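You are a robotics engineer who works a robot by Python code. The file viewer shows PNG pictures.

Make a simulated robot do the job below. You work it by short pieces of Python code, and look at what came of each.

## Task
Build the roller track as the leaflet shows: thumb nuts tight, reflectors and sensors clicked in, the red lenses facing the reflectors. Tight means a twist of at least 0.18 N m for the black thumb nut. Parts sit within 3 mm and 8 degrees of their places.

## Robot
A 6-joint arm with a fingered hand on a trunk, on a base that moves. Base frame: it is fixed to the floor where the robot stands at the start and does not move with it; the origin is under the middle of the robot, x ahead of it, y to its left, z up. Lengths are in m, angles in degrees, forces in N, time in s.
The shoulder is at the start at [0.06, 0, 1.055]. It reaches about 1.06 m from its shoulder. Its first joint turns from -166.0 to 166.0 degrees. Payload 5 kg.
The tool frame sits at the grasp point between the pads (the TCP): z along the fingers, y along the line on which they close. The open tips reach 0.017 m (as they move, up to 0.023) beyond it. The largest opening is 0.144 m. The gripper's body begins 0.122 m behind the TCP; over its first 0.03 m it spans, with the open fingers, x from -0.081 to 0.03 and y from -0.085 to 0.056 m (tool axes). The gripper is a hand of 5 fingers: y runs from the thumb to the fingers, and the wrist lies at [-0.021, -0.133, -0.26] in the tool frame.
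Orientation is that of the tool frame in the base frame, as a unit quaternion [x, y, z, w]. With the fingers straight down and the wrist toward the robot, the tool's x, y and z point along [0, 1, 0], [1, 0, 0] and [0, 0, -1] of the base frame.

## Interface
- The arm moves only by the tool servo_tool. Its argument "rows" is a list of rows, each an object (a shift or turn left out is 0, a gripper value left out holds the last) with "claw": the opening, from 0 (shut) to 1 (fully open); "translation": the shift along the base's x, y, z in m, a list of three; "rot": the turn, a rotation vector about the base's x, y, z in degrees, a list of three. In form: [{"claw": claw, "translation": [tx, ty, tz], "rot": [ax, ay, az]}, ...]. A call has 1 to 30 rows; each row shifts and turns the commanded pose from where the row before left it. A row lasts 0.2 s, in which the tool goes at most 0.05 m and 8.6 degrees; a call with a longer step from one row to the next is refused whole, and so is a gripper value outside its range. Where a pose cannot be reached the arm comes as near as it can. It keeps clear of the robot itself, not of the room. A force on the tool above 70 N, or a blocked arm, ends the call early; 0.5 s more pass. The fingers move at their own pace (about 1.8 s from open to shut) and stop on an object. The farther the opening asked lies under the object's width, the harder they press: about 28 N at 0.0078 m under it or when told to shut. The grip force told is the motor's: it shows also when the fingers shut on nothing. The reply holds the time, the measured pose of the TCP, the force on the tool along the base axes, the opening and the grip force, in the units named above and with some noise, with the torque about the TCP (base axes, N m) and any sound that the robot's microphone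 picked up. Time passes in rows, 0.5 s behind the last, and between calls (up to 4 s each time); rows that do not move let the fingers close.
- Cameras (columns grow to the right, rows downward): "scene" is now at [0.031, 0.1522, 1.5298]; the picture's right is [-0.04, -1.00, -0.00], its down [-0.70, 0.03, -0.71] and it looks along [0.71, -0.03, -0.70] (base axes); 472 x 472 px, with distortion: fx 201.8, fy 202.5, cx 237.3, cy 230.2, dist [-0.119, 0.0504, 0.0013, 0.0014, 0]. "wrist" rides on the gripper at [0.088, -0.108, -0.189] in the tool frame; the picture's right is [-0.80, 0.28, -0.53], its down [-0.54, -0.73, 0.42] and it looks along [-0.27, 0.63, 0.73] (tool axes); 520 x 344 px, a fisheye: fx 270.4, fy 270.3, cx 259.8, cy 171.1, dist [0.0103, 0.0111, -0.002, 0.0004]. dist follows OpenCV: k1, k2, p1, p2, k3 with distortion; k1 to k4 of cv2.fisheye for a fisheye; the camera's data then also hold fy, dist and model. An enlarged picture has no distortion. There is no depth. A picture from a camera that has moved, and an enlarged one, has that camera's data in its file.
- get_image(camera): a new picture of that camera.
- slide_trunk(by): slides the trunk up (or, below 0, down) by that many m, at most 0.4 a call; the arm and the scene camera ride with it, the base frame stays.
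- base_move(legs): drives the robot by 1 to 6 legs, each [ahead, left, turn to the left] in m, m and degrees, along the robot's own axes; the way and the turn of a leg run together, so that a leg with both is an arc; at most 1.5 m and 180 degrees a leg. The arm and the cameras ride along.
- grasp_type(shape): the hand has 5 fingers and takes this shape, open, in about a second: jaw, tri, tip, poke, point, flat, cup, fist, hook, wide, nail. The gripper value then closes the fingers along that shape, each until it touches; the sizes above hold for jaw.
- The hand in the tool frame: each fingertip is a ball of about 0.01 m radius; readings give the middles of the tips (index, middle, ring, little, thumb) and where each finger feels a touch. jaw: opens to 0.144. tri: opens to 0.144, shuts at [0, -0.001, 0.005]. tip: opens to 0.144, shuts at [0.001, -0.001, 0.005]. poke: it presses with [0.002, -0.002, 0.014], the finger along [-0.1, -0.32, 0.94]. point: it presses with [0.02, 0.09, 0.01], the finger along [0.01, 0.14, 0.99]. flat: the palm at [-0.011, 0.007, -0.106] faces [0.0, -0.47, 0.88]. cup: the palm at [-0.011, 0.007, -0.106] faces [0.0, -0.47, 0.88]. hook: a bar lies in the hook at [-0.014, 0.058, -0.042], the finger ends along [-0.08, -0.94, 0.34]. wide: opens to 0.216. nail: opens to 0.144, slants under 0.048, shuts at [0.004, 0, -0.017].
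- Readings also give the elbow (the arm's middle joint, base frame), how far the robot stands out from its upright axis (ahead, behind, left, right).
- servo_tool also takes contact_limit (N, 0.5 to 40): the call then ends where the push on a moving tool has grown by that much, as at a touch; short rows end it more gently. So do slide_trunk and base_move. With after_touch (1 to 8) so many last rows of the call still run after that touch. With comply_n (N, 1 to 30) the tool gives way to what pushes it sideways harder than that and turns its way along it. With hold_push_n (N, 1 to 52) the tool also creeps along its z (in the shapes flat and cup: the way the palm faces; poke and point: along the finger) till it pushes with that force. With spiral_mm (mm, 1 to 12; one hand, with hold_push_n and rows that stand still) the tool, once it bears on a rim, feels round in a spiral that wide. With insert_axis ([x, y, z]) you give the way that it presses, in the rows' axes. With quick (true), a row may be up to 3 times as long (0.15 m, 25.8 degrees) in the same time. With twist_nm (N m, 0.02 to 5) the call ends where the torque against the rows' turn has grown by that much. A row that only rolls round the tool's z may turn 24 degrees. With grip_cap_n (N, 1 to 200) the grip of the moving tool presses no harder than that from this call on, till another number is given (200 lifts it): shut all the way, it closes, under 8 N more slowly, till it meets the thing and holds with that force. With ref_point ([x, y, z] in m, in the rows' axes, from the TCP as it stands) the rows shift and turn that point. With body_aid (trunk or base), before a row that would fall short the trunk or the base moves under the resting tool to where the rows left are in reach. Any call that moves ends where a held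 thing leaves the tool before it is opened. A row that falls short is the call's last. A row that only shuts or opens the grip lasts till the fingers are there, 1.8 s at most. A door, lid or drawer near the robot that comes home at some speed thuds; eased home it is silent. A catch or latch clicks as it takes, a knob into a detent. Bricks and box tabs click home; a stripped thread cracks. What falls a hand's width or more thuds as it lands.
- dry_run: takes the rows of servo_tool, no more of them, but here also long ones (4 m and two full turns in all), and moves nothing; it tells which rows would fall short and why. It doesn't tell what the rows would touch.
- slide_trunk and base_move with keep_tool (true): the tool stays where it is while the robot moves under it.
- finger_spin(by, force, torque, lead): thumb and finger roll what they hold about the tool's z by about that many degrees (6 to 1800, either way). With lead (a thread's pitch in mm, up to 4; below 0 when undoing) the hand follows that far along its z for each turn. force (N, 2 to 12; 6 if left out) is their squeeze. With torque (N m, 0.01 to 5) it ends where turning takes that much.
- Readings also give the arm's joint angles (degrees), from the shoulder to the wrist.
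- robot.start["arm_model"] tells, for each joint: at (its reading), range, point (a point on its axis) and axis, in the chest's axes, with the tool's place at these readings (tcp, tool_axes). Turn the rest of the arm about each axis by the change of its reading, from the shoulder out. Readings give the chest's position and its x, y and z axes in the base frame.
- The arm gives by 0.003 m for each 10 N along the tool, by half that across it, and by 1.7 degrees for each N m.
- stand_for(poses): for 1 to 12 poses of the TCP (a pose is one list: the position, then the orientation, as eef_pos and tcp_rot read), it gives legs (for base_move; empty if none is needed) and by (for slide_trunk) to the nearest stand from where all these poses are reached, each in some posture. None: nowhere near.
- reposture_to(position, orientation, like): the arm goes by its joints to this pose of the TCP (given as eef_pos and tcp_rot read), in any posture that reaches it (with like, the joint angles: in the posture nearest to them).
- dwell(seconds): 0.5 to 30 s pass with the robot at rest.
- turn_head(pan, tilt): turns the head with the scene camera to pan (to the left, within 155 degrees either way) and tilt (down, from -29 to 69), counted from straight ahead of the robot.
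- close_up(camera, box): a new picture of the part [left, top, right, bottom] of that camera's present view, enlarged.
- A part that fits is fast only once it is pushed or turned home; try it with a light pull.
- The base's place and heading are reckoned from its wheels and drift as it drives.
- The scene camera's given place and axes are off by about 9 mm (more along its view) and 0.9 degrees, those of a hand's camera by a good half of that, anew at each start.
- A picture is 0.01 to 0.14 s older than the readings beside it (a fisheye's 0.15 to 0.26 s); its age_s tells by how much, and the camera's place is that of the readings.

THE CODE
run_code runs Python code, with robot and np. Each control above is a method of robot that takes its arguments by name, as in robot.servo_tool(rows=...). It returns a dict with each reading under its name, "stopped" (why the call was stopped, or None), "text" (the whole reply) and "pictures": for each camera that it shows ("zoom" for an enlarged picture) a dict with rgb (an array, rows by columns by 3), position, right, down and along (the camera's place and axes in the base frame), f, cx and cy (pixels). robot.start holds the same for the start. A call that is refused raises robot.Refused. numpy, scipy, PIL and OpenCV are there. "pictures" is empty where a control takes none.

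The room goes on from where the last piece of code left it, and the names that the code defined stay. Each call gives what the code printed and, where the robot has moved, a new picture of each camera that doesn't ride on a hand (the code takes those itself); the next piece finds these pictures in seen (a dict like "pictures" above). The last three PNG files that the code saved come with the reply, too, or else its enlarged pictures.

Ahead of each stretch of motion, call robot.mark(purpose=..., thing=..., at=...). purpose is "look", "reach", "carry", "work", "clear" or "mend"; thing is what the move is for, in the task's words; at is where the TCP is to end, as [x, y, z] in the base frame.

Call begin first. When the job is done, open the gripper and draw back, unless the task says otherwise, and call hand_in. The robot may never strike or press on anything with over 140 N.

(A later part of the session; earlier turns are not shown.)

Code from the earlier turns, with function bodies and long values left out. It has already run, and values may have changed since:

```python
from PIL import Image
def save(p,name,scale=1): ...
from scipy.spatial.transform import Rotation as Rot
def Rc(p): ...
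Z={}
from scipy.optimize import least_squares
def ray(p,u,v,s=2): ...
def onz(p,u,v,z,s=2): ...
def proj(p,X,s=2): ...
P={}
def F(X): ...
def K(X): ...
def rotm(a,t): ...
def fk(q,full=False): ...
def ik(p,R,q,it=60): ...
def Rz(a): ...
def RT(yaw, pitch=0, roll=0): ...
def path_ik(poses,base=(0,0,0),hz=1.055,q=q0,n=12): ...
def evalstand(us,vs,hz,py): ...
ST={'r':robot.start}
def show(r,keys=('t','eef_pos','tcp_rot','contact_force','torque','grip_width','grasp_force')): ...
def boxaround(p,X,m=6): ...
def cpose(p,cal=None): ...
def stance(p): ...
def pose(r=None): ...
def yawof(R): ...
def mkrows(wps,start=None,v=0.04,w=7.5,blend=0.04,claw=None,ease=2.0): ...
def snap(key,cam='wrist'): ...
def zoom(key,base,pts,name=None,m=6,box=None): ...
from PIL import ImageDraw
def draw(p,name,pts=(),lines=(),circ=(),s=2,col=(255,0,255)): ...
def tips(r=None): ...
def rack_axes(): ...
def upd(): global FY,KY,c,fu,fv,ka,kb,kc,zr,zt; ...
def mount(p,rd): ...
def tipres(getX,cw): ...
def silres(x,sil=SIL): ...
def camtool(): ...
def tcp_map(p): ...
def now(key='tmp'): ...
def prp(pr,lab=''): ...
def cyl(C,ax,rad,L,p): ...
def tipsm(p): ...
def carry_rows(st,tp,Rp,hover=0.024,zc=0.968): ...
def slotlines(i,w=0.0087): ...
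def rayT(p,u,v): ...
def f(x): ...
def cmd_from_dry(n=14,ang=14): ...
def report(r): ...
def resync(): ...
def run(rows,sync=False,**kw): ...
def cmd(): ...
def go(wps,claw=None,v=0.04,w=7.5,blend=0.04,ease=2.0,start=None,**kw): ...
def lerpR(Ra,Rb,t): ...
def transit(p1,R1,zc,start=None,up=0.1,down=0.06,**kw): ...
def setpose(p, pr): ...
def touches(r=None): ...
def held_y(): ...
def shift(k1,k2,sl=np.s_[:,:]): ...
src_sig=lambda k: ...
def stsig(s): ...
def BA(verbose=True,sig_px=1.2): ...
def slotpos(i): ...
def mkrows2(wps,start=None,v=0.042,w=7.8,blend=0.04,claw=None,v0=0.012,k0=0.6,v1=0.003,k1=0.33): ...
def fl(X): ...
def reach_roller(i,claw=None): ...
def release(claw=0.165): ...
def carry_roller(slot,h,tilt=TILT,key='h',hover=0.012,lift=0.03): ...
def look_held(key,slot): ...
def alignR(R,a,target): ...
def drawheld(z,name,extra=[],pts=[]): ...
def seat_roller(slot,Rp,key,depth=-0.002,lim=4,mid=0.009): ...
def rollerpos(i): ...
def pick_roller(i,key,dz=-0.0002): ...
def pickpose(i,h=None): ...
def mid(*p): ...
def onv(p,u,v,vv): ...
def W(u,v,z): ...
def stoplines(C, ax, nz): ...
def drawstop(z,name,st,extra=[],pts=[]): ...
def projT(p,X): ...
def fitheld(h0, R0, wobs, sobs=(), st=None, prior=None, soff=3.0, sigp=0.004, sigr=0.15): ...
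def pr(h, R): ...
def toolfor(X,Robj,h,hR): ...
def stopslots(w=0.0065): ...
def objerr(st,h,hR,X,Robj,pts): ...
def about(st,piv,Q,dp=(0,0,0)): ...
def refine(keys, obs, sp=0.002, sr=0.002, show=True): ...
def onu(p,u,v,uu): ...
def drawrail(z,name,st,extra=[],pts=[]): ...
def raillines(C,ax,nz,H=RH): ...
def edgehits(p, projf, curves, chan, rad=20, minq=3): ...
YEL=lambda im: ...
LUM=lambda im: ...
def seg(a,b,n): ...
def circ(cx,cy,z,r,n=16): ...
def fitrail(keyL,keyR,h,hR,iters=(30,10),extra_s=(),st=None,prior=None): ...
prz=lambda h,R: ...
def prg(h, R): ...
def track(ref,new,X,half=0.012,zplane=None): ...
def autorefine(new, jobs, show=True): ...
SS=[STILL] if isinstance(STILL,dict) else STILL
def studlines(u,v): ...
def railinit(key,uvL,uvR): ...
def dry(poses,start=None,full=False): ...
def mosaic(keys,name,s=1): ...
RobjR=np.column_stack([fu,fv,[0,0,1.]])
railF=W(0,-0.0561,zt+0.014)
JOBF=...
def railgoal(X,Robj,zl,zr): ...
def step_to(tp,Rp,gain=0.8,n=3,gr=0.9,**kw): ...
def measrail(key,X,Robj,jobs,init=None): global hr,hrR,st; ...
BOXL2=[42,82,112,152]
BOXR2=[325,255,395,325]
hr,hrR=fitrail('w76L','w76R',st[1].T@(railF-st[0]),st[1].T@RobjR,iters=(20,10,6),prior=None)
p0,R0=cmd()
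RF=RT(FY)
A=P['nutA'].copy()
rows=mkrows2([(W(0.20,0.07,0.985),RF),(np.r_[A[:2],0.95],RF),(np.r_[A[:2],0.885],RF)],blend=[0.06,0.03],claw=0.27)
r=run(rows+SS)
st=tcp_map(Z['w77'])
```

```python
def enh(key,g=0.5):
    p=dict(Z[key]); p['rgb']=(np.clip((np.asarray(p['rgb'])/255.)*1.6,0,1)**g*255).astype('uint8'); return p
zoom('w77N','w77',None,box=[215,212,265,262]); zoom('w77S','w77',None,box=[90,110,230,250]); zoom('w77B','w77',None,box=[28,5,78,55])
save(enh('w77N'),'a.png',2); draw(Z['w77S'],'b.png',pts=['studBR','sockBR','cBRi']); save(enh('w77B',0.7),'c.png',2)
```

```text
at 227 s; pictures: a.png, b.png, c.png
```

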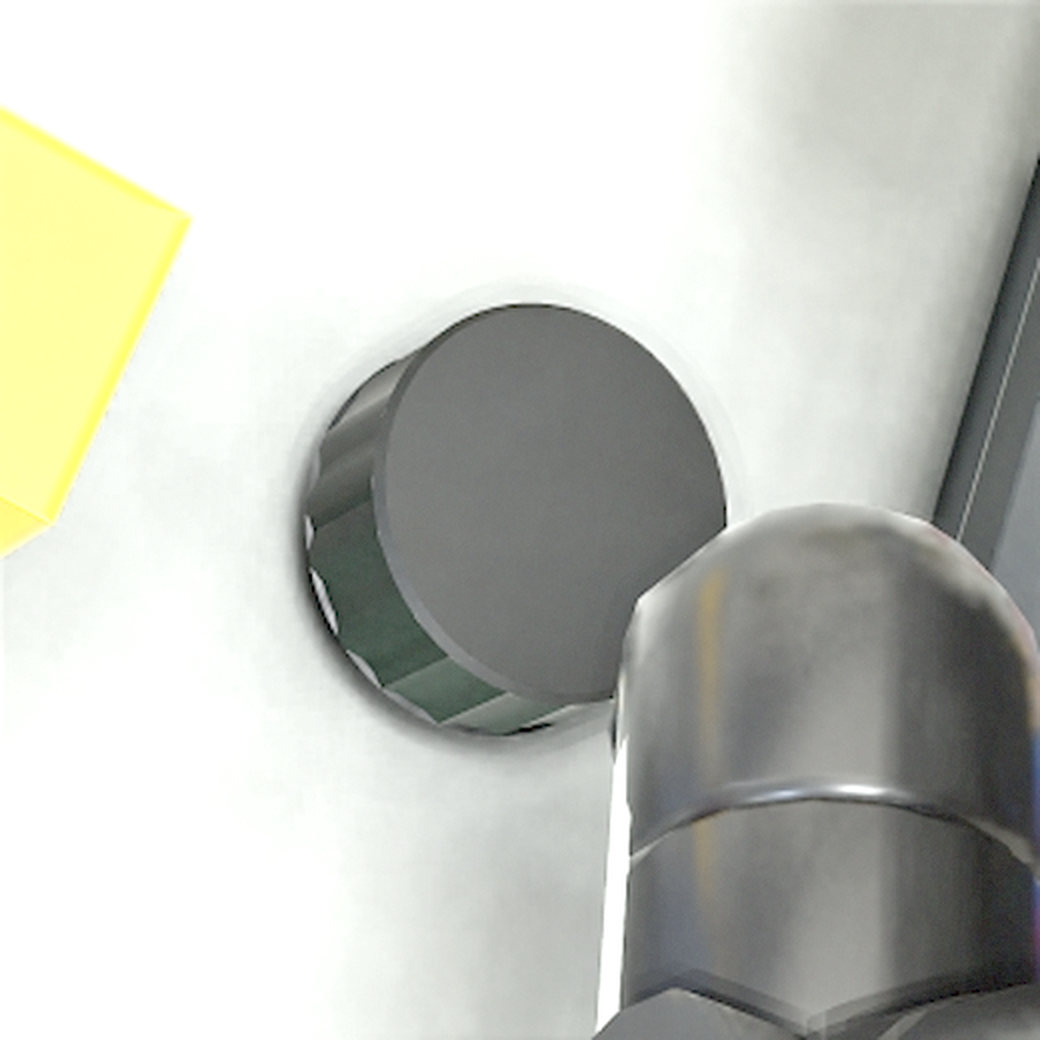

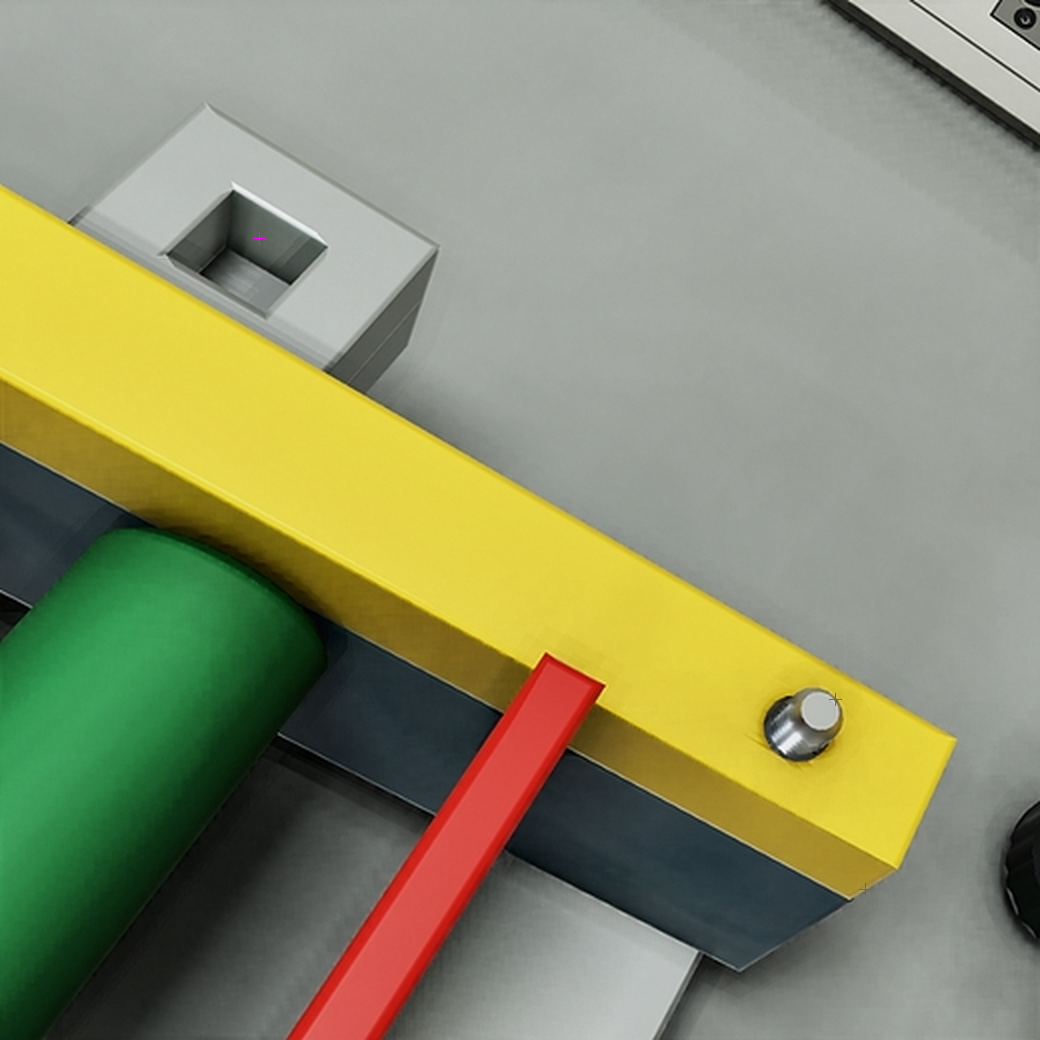

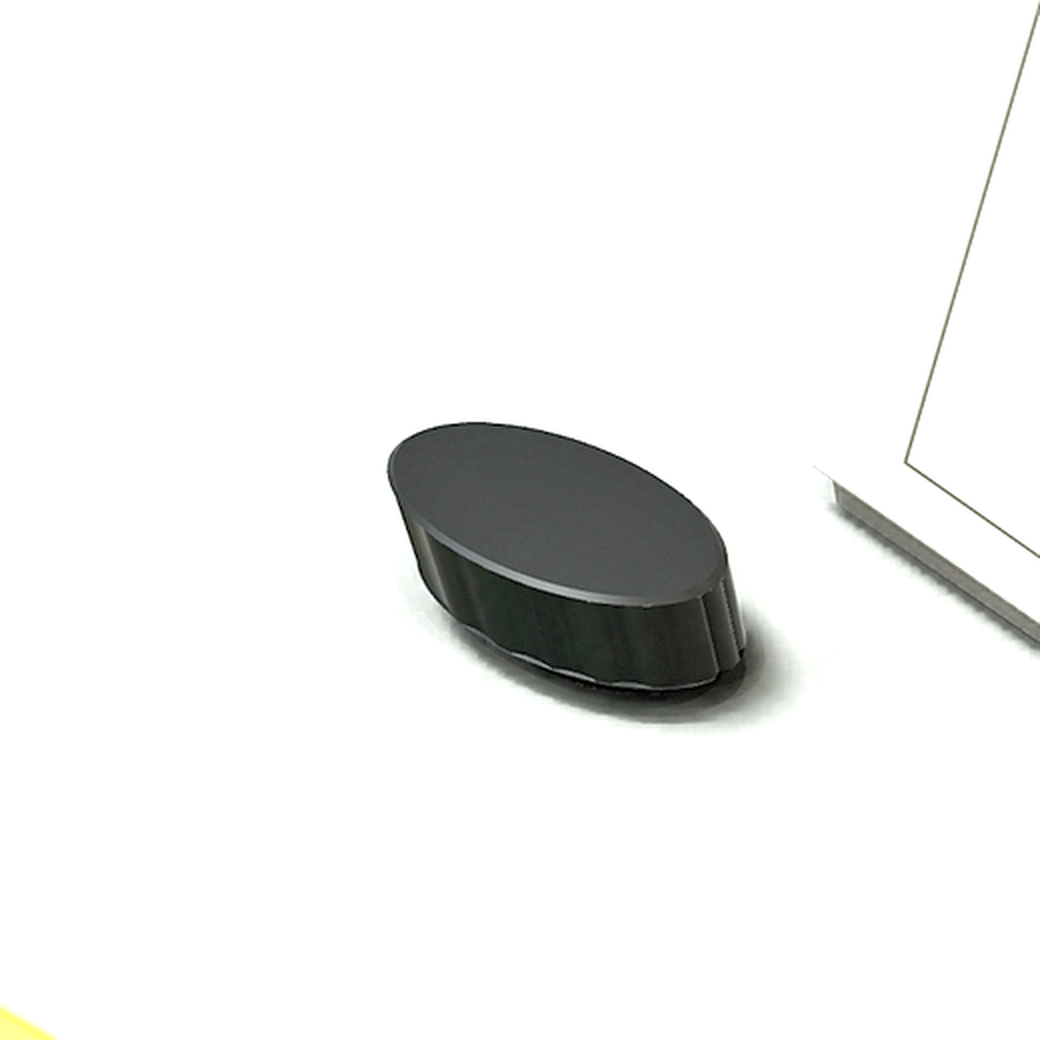

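```python
refine('w77',[('w77S','studBR',820,710),('w77S','sockBR',247,250),('w77S','cBRi',848,901),('w77B','nutB',558,508)]); st=tcp_map(Z['w77'])
print((st[0]-cmd()[0])*1000, np.degrees(Rot.from_matrix(st[1]@cmd()[1].T).as_rotvec()))
def cfit(key,pts,z):
    X=np.array([onz(Z[key],u,v,z) for u,v in pts])[:,:2]
    s=least_squares(lambda x:np.linalg.norm(X-x[:2],axis=1)-x[2],np.r_[X.mean(0),0.013]); return s.x,np.round(s.fun*1000,2)
inner=[(386,480),(400,565),(440,635),(510,682),(570,694),(395,410),(430,345),(530,305),(620,335),(690,407),(724,500)]
x,res=cfit('w77N',inner,0.8548); print(F(np.r_[x[:2],0.8548]),x[2],res)
C=np.r_[x[:2],0.8548]
for name,pts in (('chamfer',[(372,480),(445,655),(510,693),(385,410)]),('bottom',[(305,520),(330,640),(440,725),(520,735),(340,405)])):
    for dz in (0.5,1,1.5,8,9,10,11,12,13,14):
        print(name,dz,np.round([np.linalg.norm(onz(Z['w77N'],u,v,0.8548-dz/1000)[:2]-C[:2])*1000 for u,v in pts],1))
```

```text
adj [-0.1  -0.02 -0.03] [ 1.  -0.5  1.8] res [-0.7  1.1 -1.7  0.   2.1 -1.3  0.5  0. ]
[ 2.0746 -1.0216  2.0186] [ 0.3273 -0.0699  0.0755]
[244.7762  89.9322 -45.6571] 0.012529118851447783 [-0.28 -0.06  0.19  0.02 -0.04 -0.08  0.28  0.14 -0.16 -0.13  0.12]
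chamfer 0.5 [13.  13.2 13.  12.9]
chamfer 1 [12.7 12.9 12.8 12.7]
chamfer 1.5 [12.5 12.7 12.7 12.6]
chamfer 8 [ 9.6  9.6 10.8 10.9]
chamfer 9 [ 9.2  9.2 10.6 10.7]
chamfer 10 [ 8.8  8.7 10.4 10.6]
chamfer 11 [ 8.5  8.3 10.3 10.5]
chamfer 12 [ 8.1  8.  10.2 10.4]
chamfer 13 [ 7.8  7.6 10.1 10.4]
chamfer 14 [ 7.5  7.3 10.1 10.4]
bottom 0.5 [17.8 18.8 17.  15.3 15.9]
bottom 1 [17.6 18.5 16.8 15.2 15.7]
bottom 1.5 [17.3 18.3 16.6 15.  15.5]
bottom 8 [14.1 14.8 13.9 13.5 13.6]
bottom 9 [13.6 14.3 13.5 13.3 13.3]
bottom 10 [13.2 13.7 13.1 13.2 13.1]
bottom 11 [12.7 13.2 12.8 13.1 12.9]
bottom 12 [12.2 12.7 12.5 13.  12.7]
bottom 13 [11.8 12.1 12.1 12.9 12.6]
bottom 14 [11.3 11.6 11.8 12.9 12.5]
at 227 s; pictures: none, as the robot has not moved
```

```python
NR,NRI,NC,NH,NT=13.0,12.35,0.6,10.7,14.6
NUTR0=np.diag([1.,-1,-1])   # nut axes (z up) in the tool frame
def arc(r,z,a0,a1,step=8):
    a=np.radians(np.arange(a0,a1+0.1,step)); return np.c_[r*np.cos(a),-r*np.sin(a),np.full(len(a),z)]   # angle counted in tool x-y
GAM=lambda im:255*(im.mean(2)/255.)**0.5
def fitnut(key,h,R=NUTR0,iters=(30,12,6),far=(50,170),near=(-60,30),bot=(-70,20),prior=None,sigr=0.01,sigp=0.004,show=True):
    import io,contextlib
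    h0,R0=h.copy(),R.copy()
    for rad in iters:
        pf=lambda M:projT(Z[key],h+(M/1000)@R.T); H=[]
        for a in (far if isinstance(far,list) else [far]): H+=edgehits(Z[key],pf,[(arc(NR,-NC,*a),0)],GAM,rad,minq=6)
        if bot: H+=edgehits(Z[key],pf,[(arc(NR,-NH,*bot),0)],GAM,rad,minq=6)
        if rad<=8 and near: H+=edgehits(Z[key],pf,[(arc(NR,-NC,*near),0)],GAM,rad,minq=1.5)
        def f(x):
            hh=h0+x[:3]; RR=Rot.from_rotvec([x[3],x[4],0]).as_matrix()@R0; out=[]
            for (m0,m1),u,v in H:
                a,b=projT(Z[key],hh+(np.array([m0,m1])/1000)@RR.T); n=np.array([b[1]-a[1],a[0]-b[0]]); out.append((np.array([u,v])-a)@n/np.linalg.norm(n)/1.5)
            out+=list(x[:3]/sigp)+list(x[3:]/sigr)
            if prior: out+=list(prior(hh,RR))
            return np.array(out)
        s=least_squares(f,np.zeros(5),x_scale=0.001,loss='cauchy',f_scale=1.5); h=h0+s.x[:3]; R=Rot.from_rotvec([s.x[3],s.x[4],0]).as_matrix()@R0
    sd=np.sqrt(np.diag(np.linalg.inv(s.jac.T@s.jac))); e=s.fun[:len(H)]*1.5
    if show: print('nut n',len(H),'in',int((abs(e)<3).sum()),'rms',np.sqrt(np.mean(e[abs(e)<3]**2)).round(2),'h',np.round(h*1000,1),'tilt',np.round(np.degrees(Rot.from_matrix(R@NUTR0.T).as_rotvec()),1),'sd',np.round(sd[:3]*1000,2),np.round(np.degrees(sd[3:]),1))
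    return h,R
def drawnut(key,name,h,R,extra=[]):
    st_=tcp_map(Z[key]); T=lambda M:st_[0]+(h+(M/1000)@R.T)@st_[1].T
    draw(enh(key,0.6),name,lines=[T(arc(NR,-NC,0,360)),T(arc(NR,-NH,-130,50)),T(arc(3,-NT,0,360,20))]+extra)
def ontable(st,z=0.8548): return lambda h,R:[((st[0]+st[1]@h)[2]-z)/0.0002]
hn=st[1].T@(P['nutA']-st[0]); Rn=Rot.from_rotvec(np.r_[Rot.from_matrix(st[1].T@RF).as_rotvec()[:2],0]).as_matrix()@NUTR0
hn,Rn=fitnut('w77N',hn,Rn,prior=ontable(st),sigr=0.002)
drawnut('w77N','a.png',hn,Rn); print(F(st[0]+st[1]@hn))
```

```text
nut n 28 in 28 rms 0.77 h [-0.1 -2.  32.2] tilt [-0.  -0.4  0. ] sd [0.07 0.1  0.19] [0.1 0.2]
[244.821   89.9948 -45.6319]
at 227 s; pictures: a.png
```

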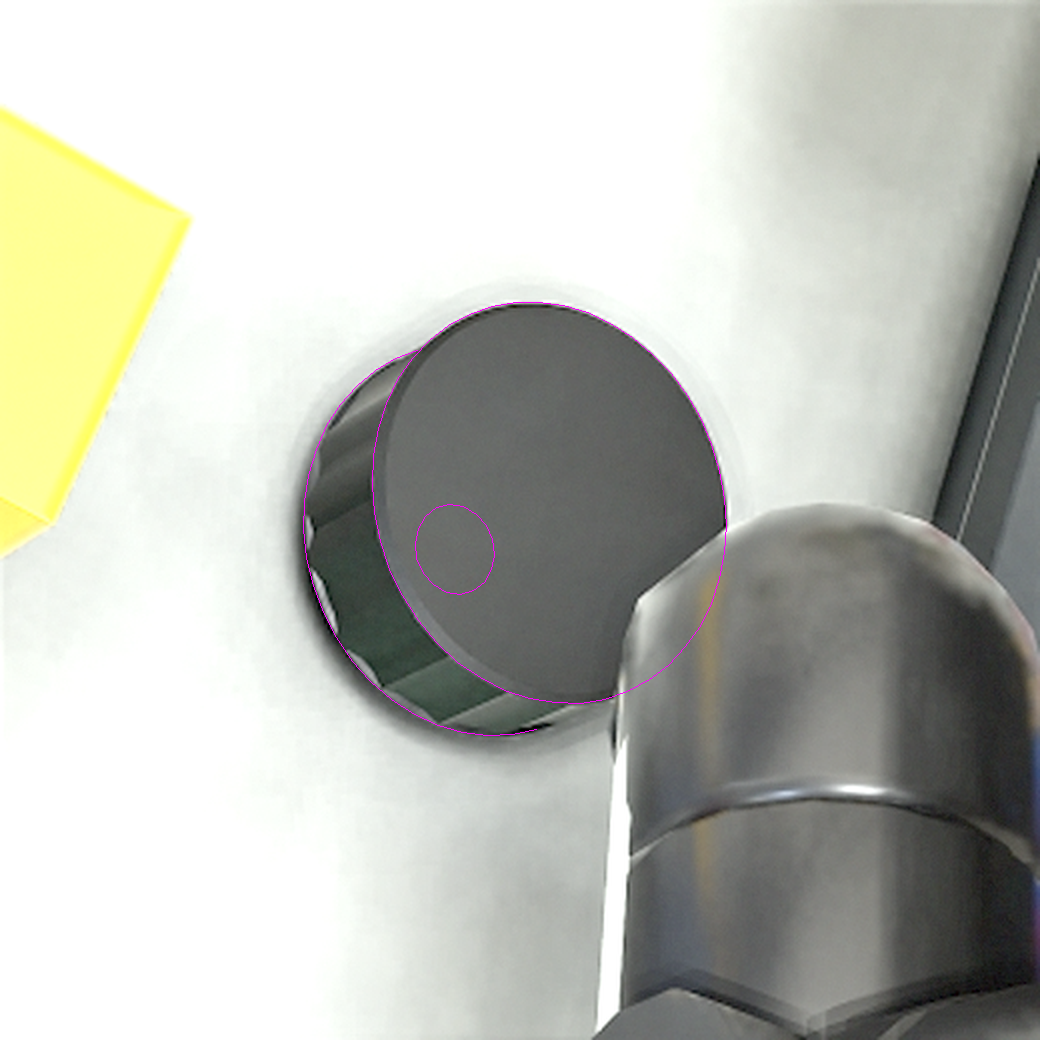

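```python
def onplaneT(key,u,v,x):
    o,d=rayT(Z[key],u,v); return o+d*(x-o[0])/d[0]
for uv in [(840,305),(760,413),(860,483),(757,380)]:
    print(uv,[np.round(onplaneT('w77G',*uv,x)*1000,1) for x in (0.0,-0.003,-0.023)])
# scene rays in the tool frame: knuckle ends of ring and little finger
for uv in [(622,265),(705,277),(717,232),(777,246),(812,205),(680,185),(752,165)]:
    o,d=ray(Z['s77z'],*uv); oT=st[1].T@(o-st[0]); dT=st[1].T@d
    print(uv,[np.round((oT+dT*(y-oT[1])/dT[1])*1000,1) for y in (-0.01,0.01,0.025,0.04)])
TT=lambda p:st[0]+st[1]@np.array(p)
draw(Z['s77z'],'a.png',pts=[TT(p) for p in ST['r']['fingertips']]);
```

```text
(840, 305) [array([  0. ,   0.7, -50. ]), array([ -3. ,   4.5, -45.2]), array([-23. ,  29.6, -13.7])]
(760, 413) [array([ -0. ,  -6.2, -42.8]), array([ -3. ,  -2.6, -37.8]), array([-23. ,  20.9,  -4.6])]
(860, 483) [array([  0. , -17. , -57.4]), array([ -3. , -13.8, -52.9]), array([-23. ,   7.3, -23.1])]
(757, 380) [array([  0. ,  -2.7, -41.2]), array([ -3. ,   1. , -36.2]), array([-23. ,  25.3,  -2.6])]
(622, 265) [array([-27. , -10. , -47.6]), array([-30.3,  10. , -30.7]), array([-32.7,  25. , -18. ]), array([-35.1,  40. ,  -5.3])]
(705, 277) [array([-46.6, -10. , -45.9]), array([-50.5,  10. , -28.9]), array([-53.5,  25. , -16.1]), array([-56.5,  40. ,  -3.4])]
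(717, 232) [array([-47.1, -10. , -59.8]), array([-51. ,  10. , -43.3]), array([-54. ,  25. , -30.9]), array([-56.9,  40. , -18.5])]
(777, 246) [array([-61.3, -10. , -56.9]), array([-65.8,  10. , -40.3]), array([-69.1,  25. , -27.9]), array([-72.5,  40. , -15.4])]
(812, 205) [array([-66.9, -10. , -69.8]), array([-71.5,  10. , -53.7]), array([-75. ,  25. , -41.6]), array([-78.5,  40. , -29.5])]
(680, 185) [array([-36.5, -10. , -72.8]), array([-40.1,  10. , -56.8]), array([-42.7,  25. , -44.7]), array([-45.4,  40. , -32.7])]
(752, 165) [array([-51.5, -10. , -80.1]), array([-55.6,  10. , -64.3]), array([-58.7,  25. , -52.5]), array([-61.8,  40. , -40.7])]
at 227 s; pictures: a.png
```

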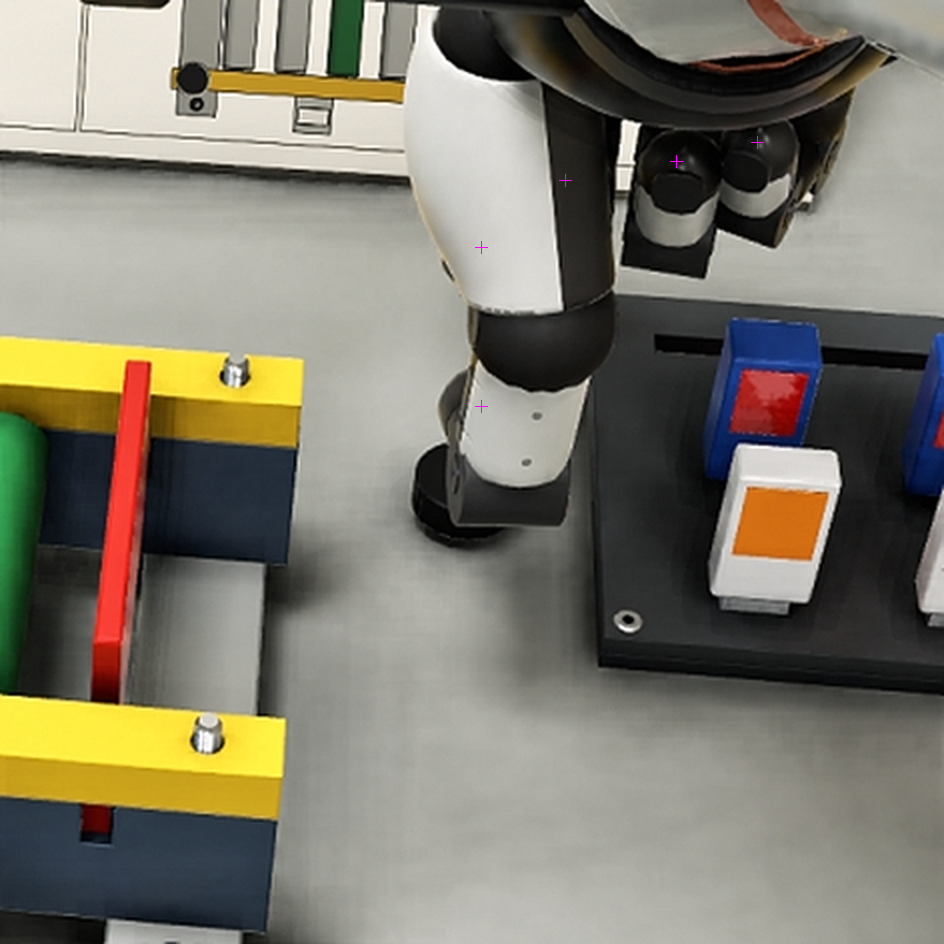

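```python
zoom('w77I','w77',None,box=[255,85,375,205]); zoom('w77T','w77',None,box=[225,215,345,335])
def grid(key,name,x,ys,zs):
    p=enh(key,0.6); im=Image.fromarray(p['rgb']).resize((1040,1040),Image.LANCZOS); d=ImageDraw.Draw(im)
    for y in ys:
        for z in zs:
            u,v=projT(p,np.array([x,y,z])/1000)[0]; d.ellipse([u-2,v-2,u+2,v+2],fill=(255,0,255)); d.text((u+3,v),'%d,%d'%(y,z),fill=(255,0,0))
    im.save(name)
grid('w77I','a.png',2,range(20,71,10),range(-110,0,10)); grid('w77T','b.png',13,range(-90,-19,10),range(-90,0,10))
```

```text
at 227 s; pictures: a.png, b.png
```

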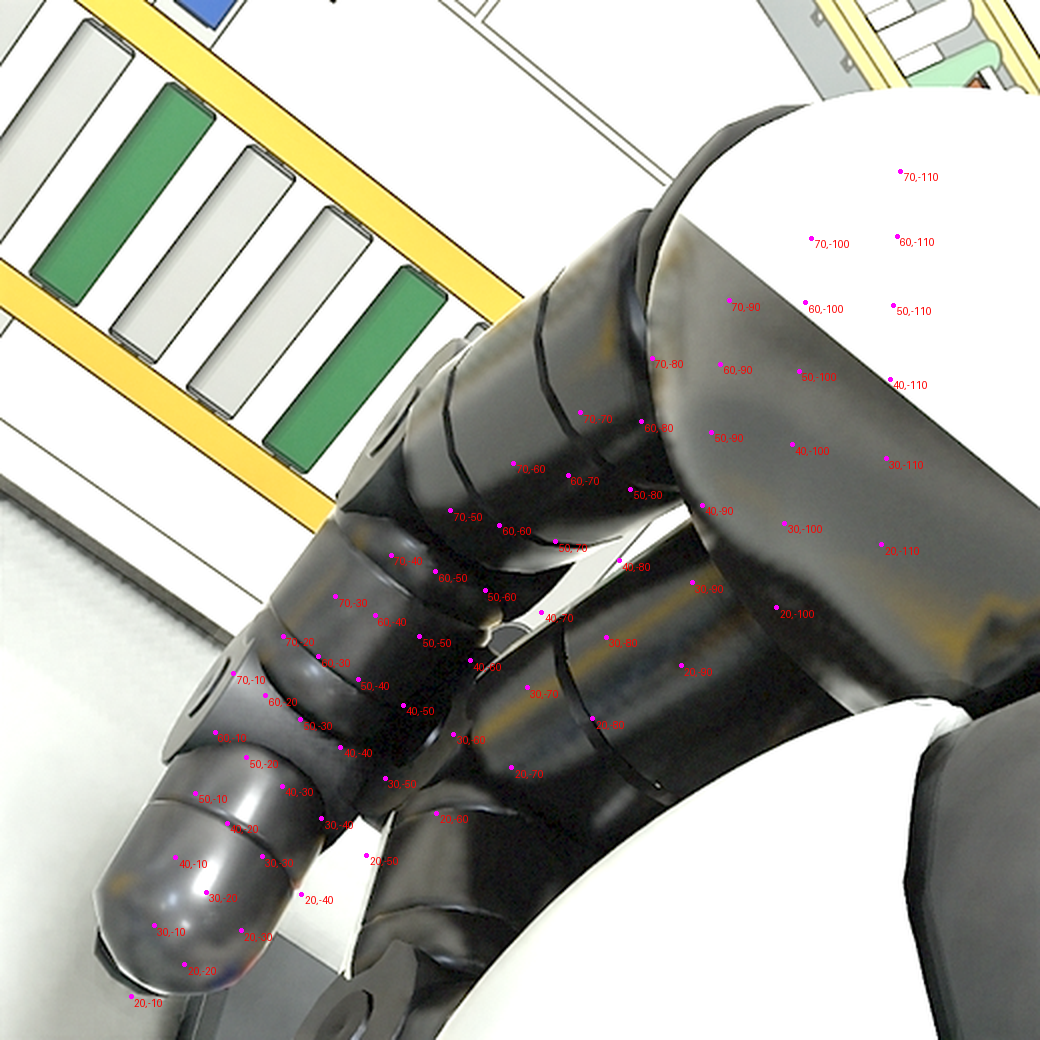

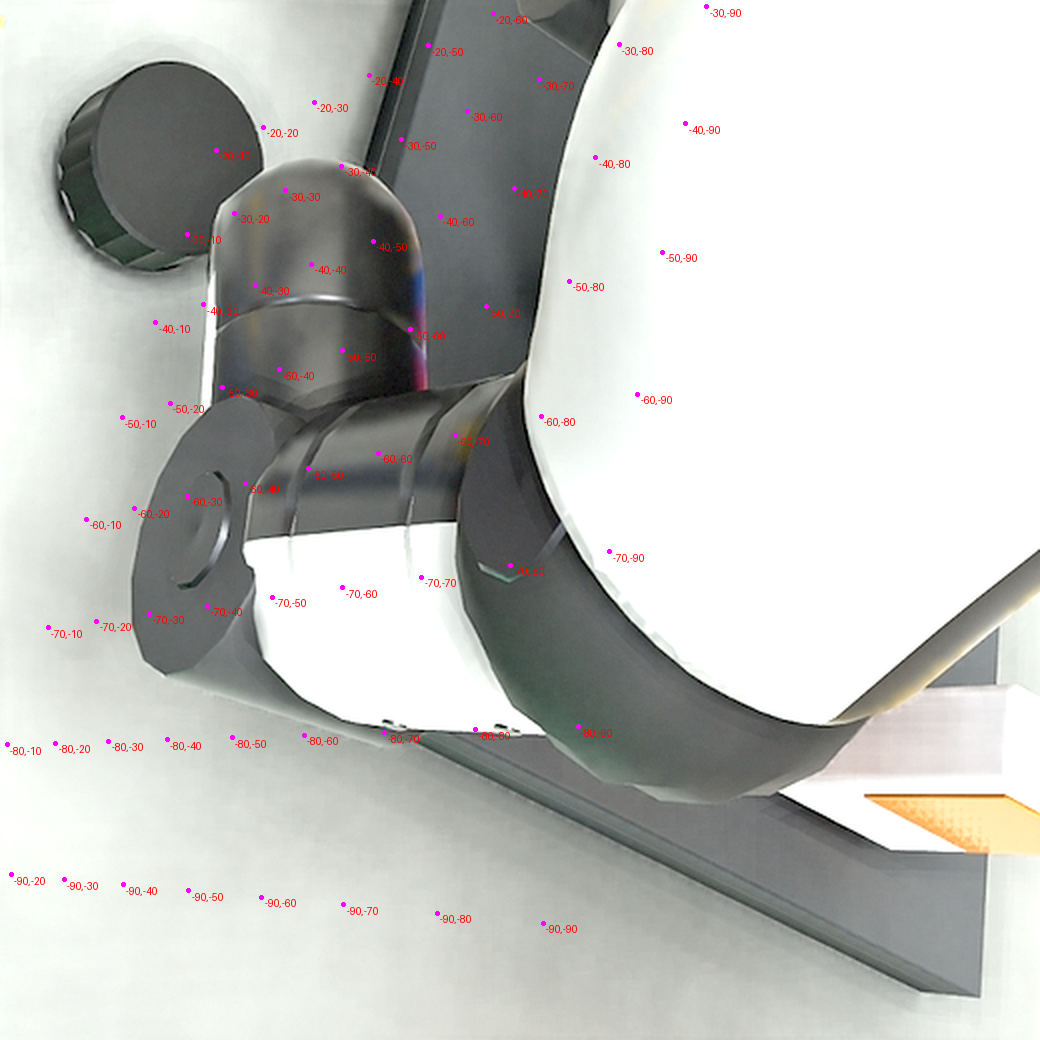

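```python
PIN=np.array([0.003,0,-0.017])
def pinch_goal(Xtop,R,above):  # tool pose with the pinch line over Xtop, the nut's top 'above' below its final place
    return Xtop-R@np.array([0.003,0,-0.021])+[0,0,above]
XA=st[0]+st[1]@hn; RA=RT(FY+40)
tgt=pinch_goal(XA,RA,0.026); bias=st[0]-cmd()[0]; print(tgt,bias)
rows=mkrows2([(tgt-bias*0.5,RA)],v1=0.006,k1=0.6); print(len(rows))
t=robot.dry_run(rows=rows)['text']; print(t)
if 'every row is in reach' in t:
    r=run(rows+SS)
    snap('w78'); st=tcp_map(Z['w78']); save(Z['w78'],'a.png',2)
    uv=proj(Z['w78'],XA,1); zoom('w78N','w78',None,box=[int(uv[0]-27),int(uv[1]-25),int(uv[0]+23),int(uv[1]+25)])
    hn,Rn=fitnut('w78N',st[1].T@(XA-st[0]),NUTR0,prior=ontable(st),sigr=0.004,far=(50,140),near=(-40,30),bot=(-50,20),iters=(45,20,6))
    drawnut('w78N','b.png',hn,Rn)
    snap('s78','scene'); zoom('s78z','s78',['nutA'],m=30,name='c.png')
```

```text
[ 0.6541 -0.1071  0.8598] [ 0.0021 -0.001   0.002 ]
8
every row is in reach
fingertips at the last pose, as now bent (base frame): [[0.677, -0.089, 0.875], [0.656, -0.12, 0.926], [0.664, -0.142, 0.938], [0.671, -0.156, 0.947], [0.627, -0.121, 0.877]]
t 229.5 p [ 0.6536 -0.1071  0.8592] yaw 32.5 err [ 0.5 -0.5  0.4] [0.42 0.29 0.15] F [0.3, 0.5, 0.6] T [0.0, -0.01, 0.01] w 0.0381 g 0.0 []
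nut n 24 in 23 rms 0.74 h [3.4 0.9 5.4] tilt [-0.1 -0.6  0. ] sd [0.08 0.12 0.19] [0.2 0.4]
at 230 s; pictures: scene, a.png, b.png, c.png
```

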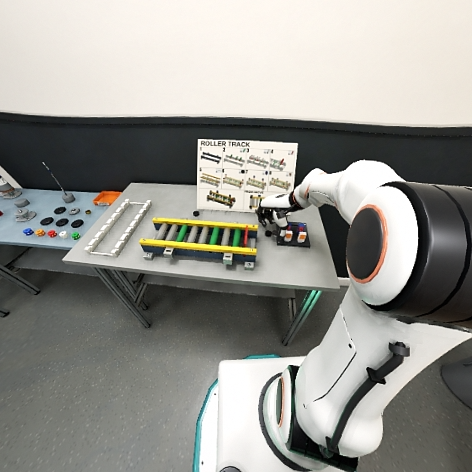

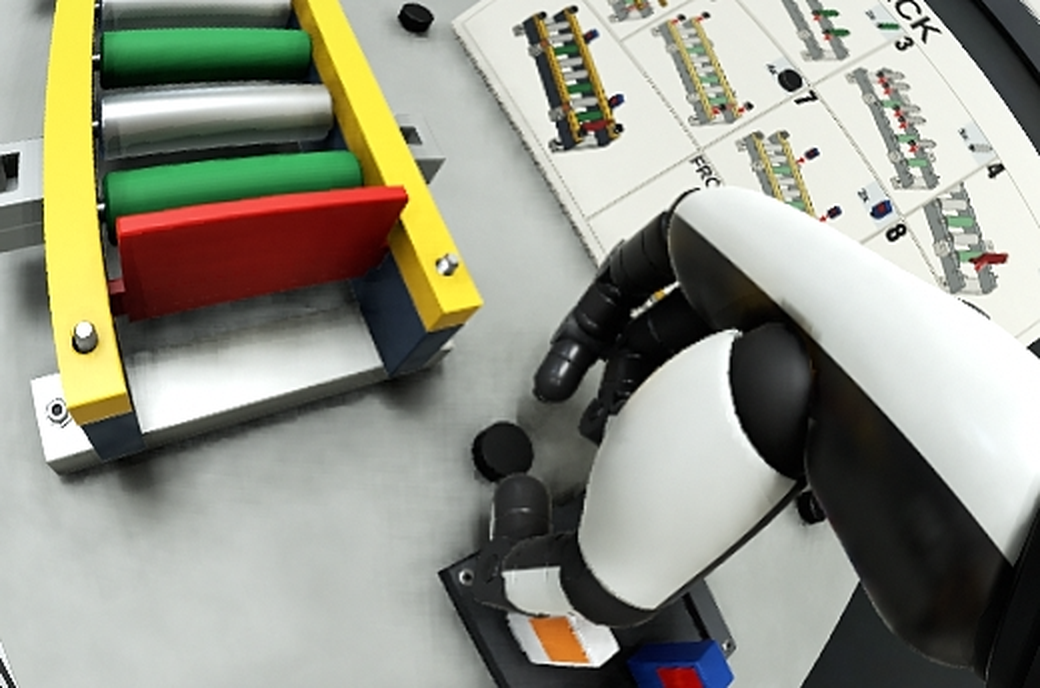

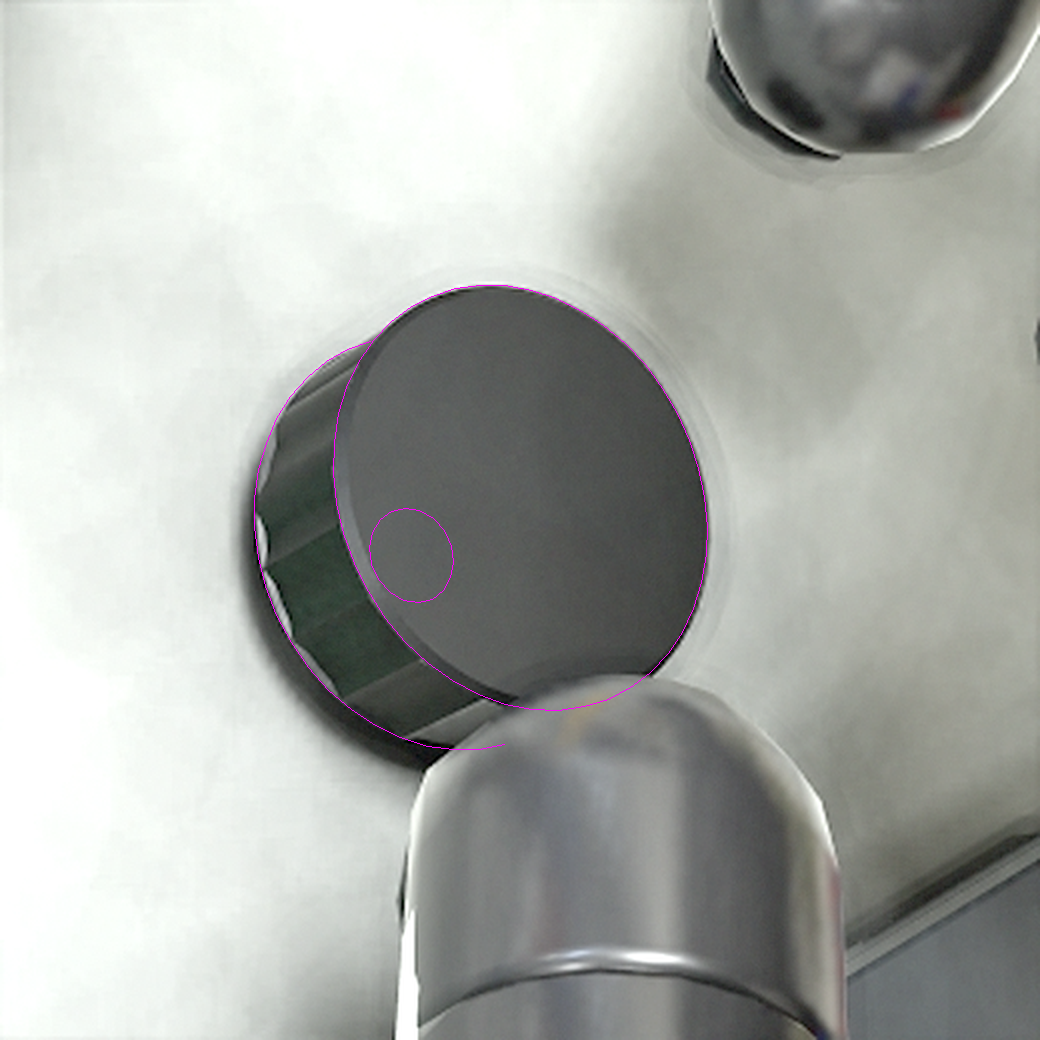

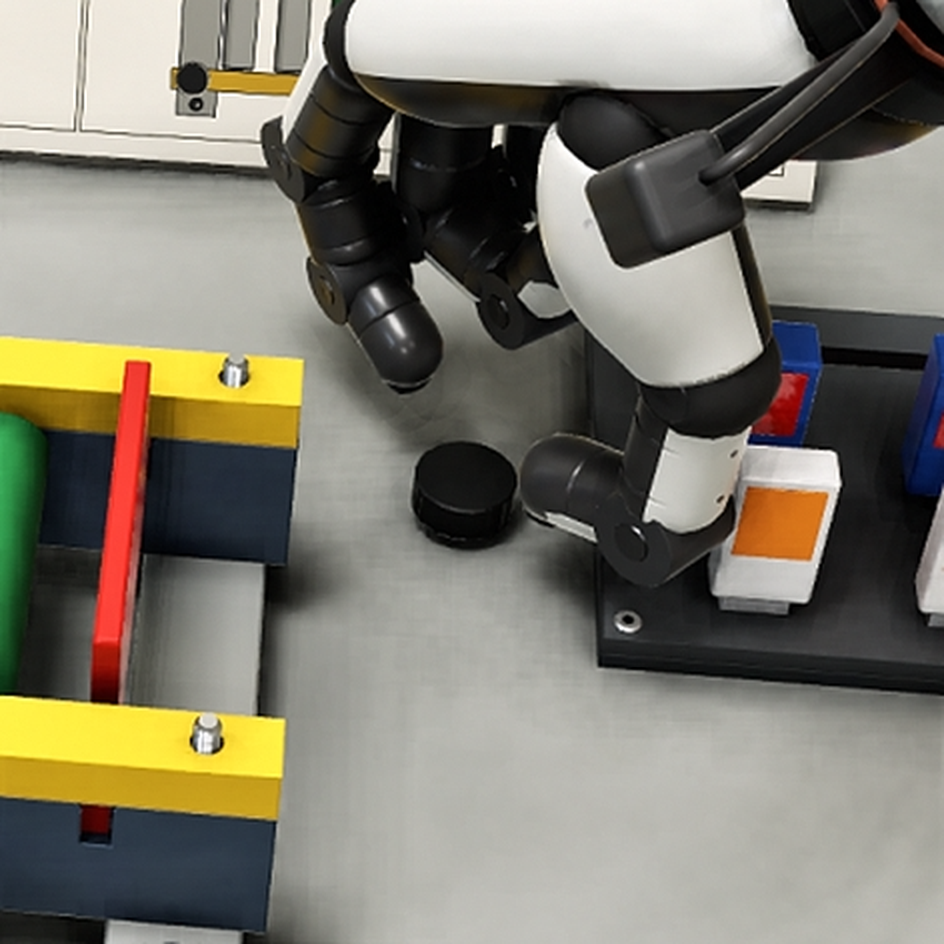

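```python
def marks(key,names,half=16,name='m.png'):
    out=[];ims=[]
    for n in names:
        X=np.array(P[n] if isinstance(n,str) else n); uv=proj(Z[key],X,1); H,Wd=Z[key]['rgb'].shape[:2]
        if not(4<uv[0]<Wd-4 and 4<uv[1]<H-4): print('out',n); continue
        x0=int(np.clip(uv[0]-half,0,Wd-2*half)); y0=int(np.clip(uv[1]-half,0,H-2*half)); k='%s_m%d'%(key,len(out))
        zoom(k,key,None,box=[x0,y0,x0+2*half,y0+2*half]); im=draw(Z[k],name,pts=[X],s=1); ims.append(np.asarray(im)); out.append((k,n)); print(len(out)-1,n,np.round(proj(Z[k],X,1),1))
    while len(ims)%2: ims.append(np.zeros_like(ims[0]))
    Image.fromarray(np.vstack([np.hstack(ims[i:i+2]) for i in range(0,len(ims),2)])).save(name); MK[key]=out; return out
MK={}
def clicks(key,uv,**kw):
    n=Z[MK[key][0][0]]['rgb'].shape[0]; o=[]
    for i,q in enumerate(uv):
        if q is None: continue
        k,nm=MK[key][i]; o.append((k,nm,2*(q[0]-n*(i%2))+0.5,2*(q[1]-n*(i//2))+0.5))
    refine(key,o,**kw); return tcp_map(Z[key])
marks('w78',['studFR','studBR','screwFR','trayscrew']);
```

```text
0 studFR [279.5 268.9]
1 studBR [264.2 265.8]
2 screwFR [281.3 251.9]
3 trayscrew [268.7 258.6]
at 230 s; pictures: m.png
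```

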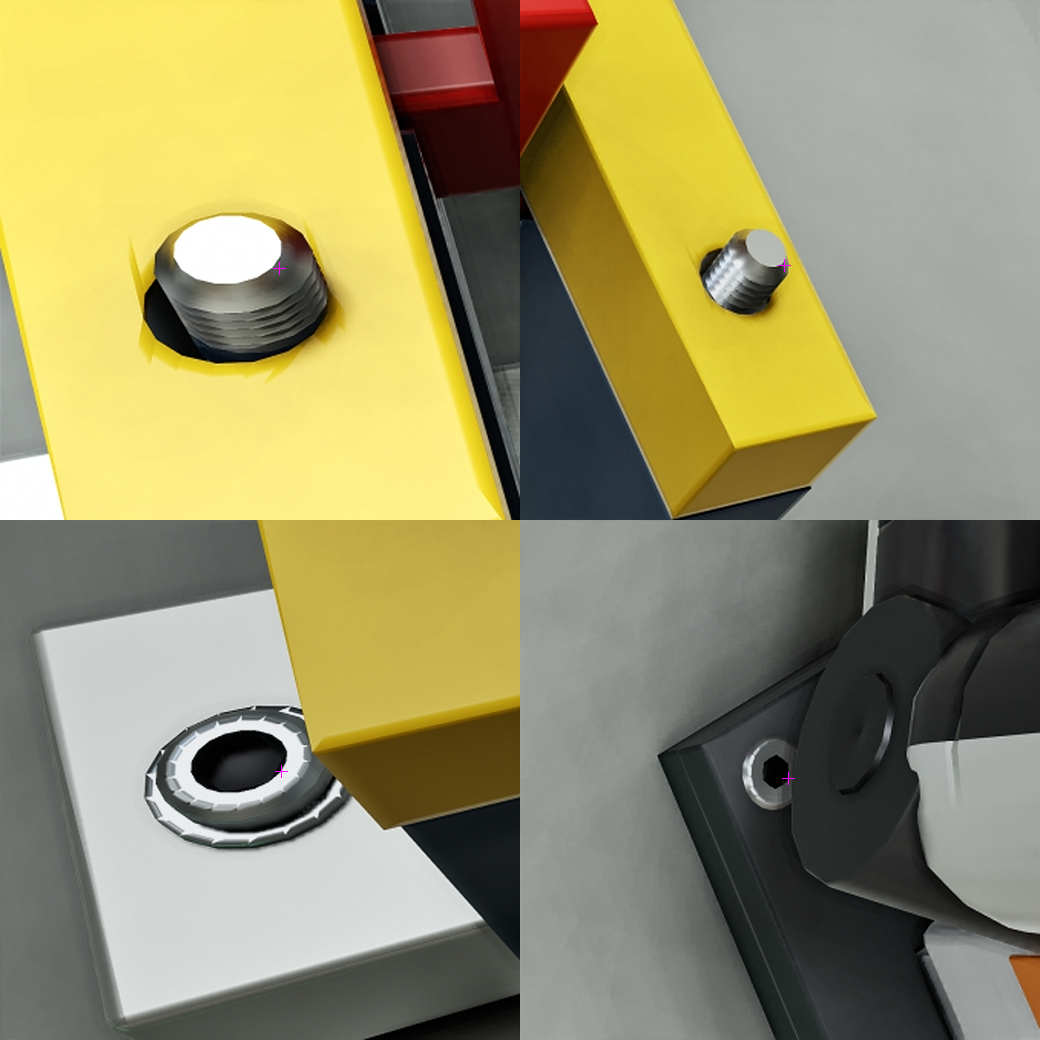

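```python
st=clicks('w78',[(227,248),(765,247),(240,761),(775,771)])
hn,Rn=fitnut('w78N',hn,NUTR0,prior=ontable(st),sigr=0.004,far=(50,140),near=(-40,30),bot=(-50,20),iters=(20,6))
XA=st[0]+st[1]@hn; print(F(XA),(st[0]-cmd()[0])*1000)
d=st[1]@(hn-np.array([0.003,0,-0.0197])); print(d*1000)
p0,R0=cmd(); Q=Rz(-1.5)
rows=mkrows2([(p0+np.r_[d[:2]*0.8,d[2]],Q@R0)],v=0.005,v0=0.004,v1=0.0025,k1=0.4,claw=0.22); print(len(rows))
r=run(rows+SS,contact_limit=2); print(r['fingertips'])
snap('w79'); st=tcp_map(Z['w79']); zoom('w79N','w79',None,box=[238,198,298,258])
hn,Rn=fitnut('w79N',np.array([0.003,0,-0.0197]),NUTR0,prior=lambda h,R:[(h[2]+0.0197)/0.0007],sigr=0.004,far=[(35,55)],near=(-30,30),bot=(-45,20),iters=(30,15,6))
drawnut('w79N','b.png',hn,Rn)
snap('s79','scene'); zoom('s79z','s79',['nutA'],m=30,name='c.png');
```

```text
adj [ 0.06  0.03 -0.15] [ 1.4 -1.7 -0.7] res [-0.5 -0.6  0.3  2.7 -0.1 -0.4  1.  -1.4]
nut n 24 in 22 rms 0.66 h [3.6 0.4 4.7] tilt [ 0.  -0.4  0. ] sd [0.08 0.13 0.2 ] [0.2 0.4]
[244.3631  89.9965 -45.696 ] [ 1.1139 -0.8704  0.5591]
[ -0.0936   1.0289 -24.3468]
6
t 231.3 p [ 0.6519 -0.1061  0.8375] yaw 31.6 err [-0.2 -0.1 -0.5] [0.24 0.65 0.79] F [0.0, 0.2, -0.2] T [-0.05, 0.01, -0.04] w 0.0313 g 0.1 ['touch: [-, -, -, -, [-0.0031, -0.0472, -0.0133]]', "stopped in row 7: the force on the tool changed by as much as was asked; the commanded pose now lies on the row's line, as far along as the tool got"]
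[[0.003, 0.0257, -0.0164], [-0.0119, -0.0057, -0.0671], [-0.0354, -0.0104, -0.0778], [-0.0524, -0.0123, -0.0879], [0.0035, -0.0268, -0.0179]]
nut n 10 in 10 rms 0.91 h [  2.5  -0.9 -19.5] tilt [ 0.  -0.1  0. ] sd [0.28 0.43 0.7 ] [0.2 0.3]
at 231 s; pictures: scene, b.png, c.png
```

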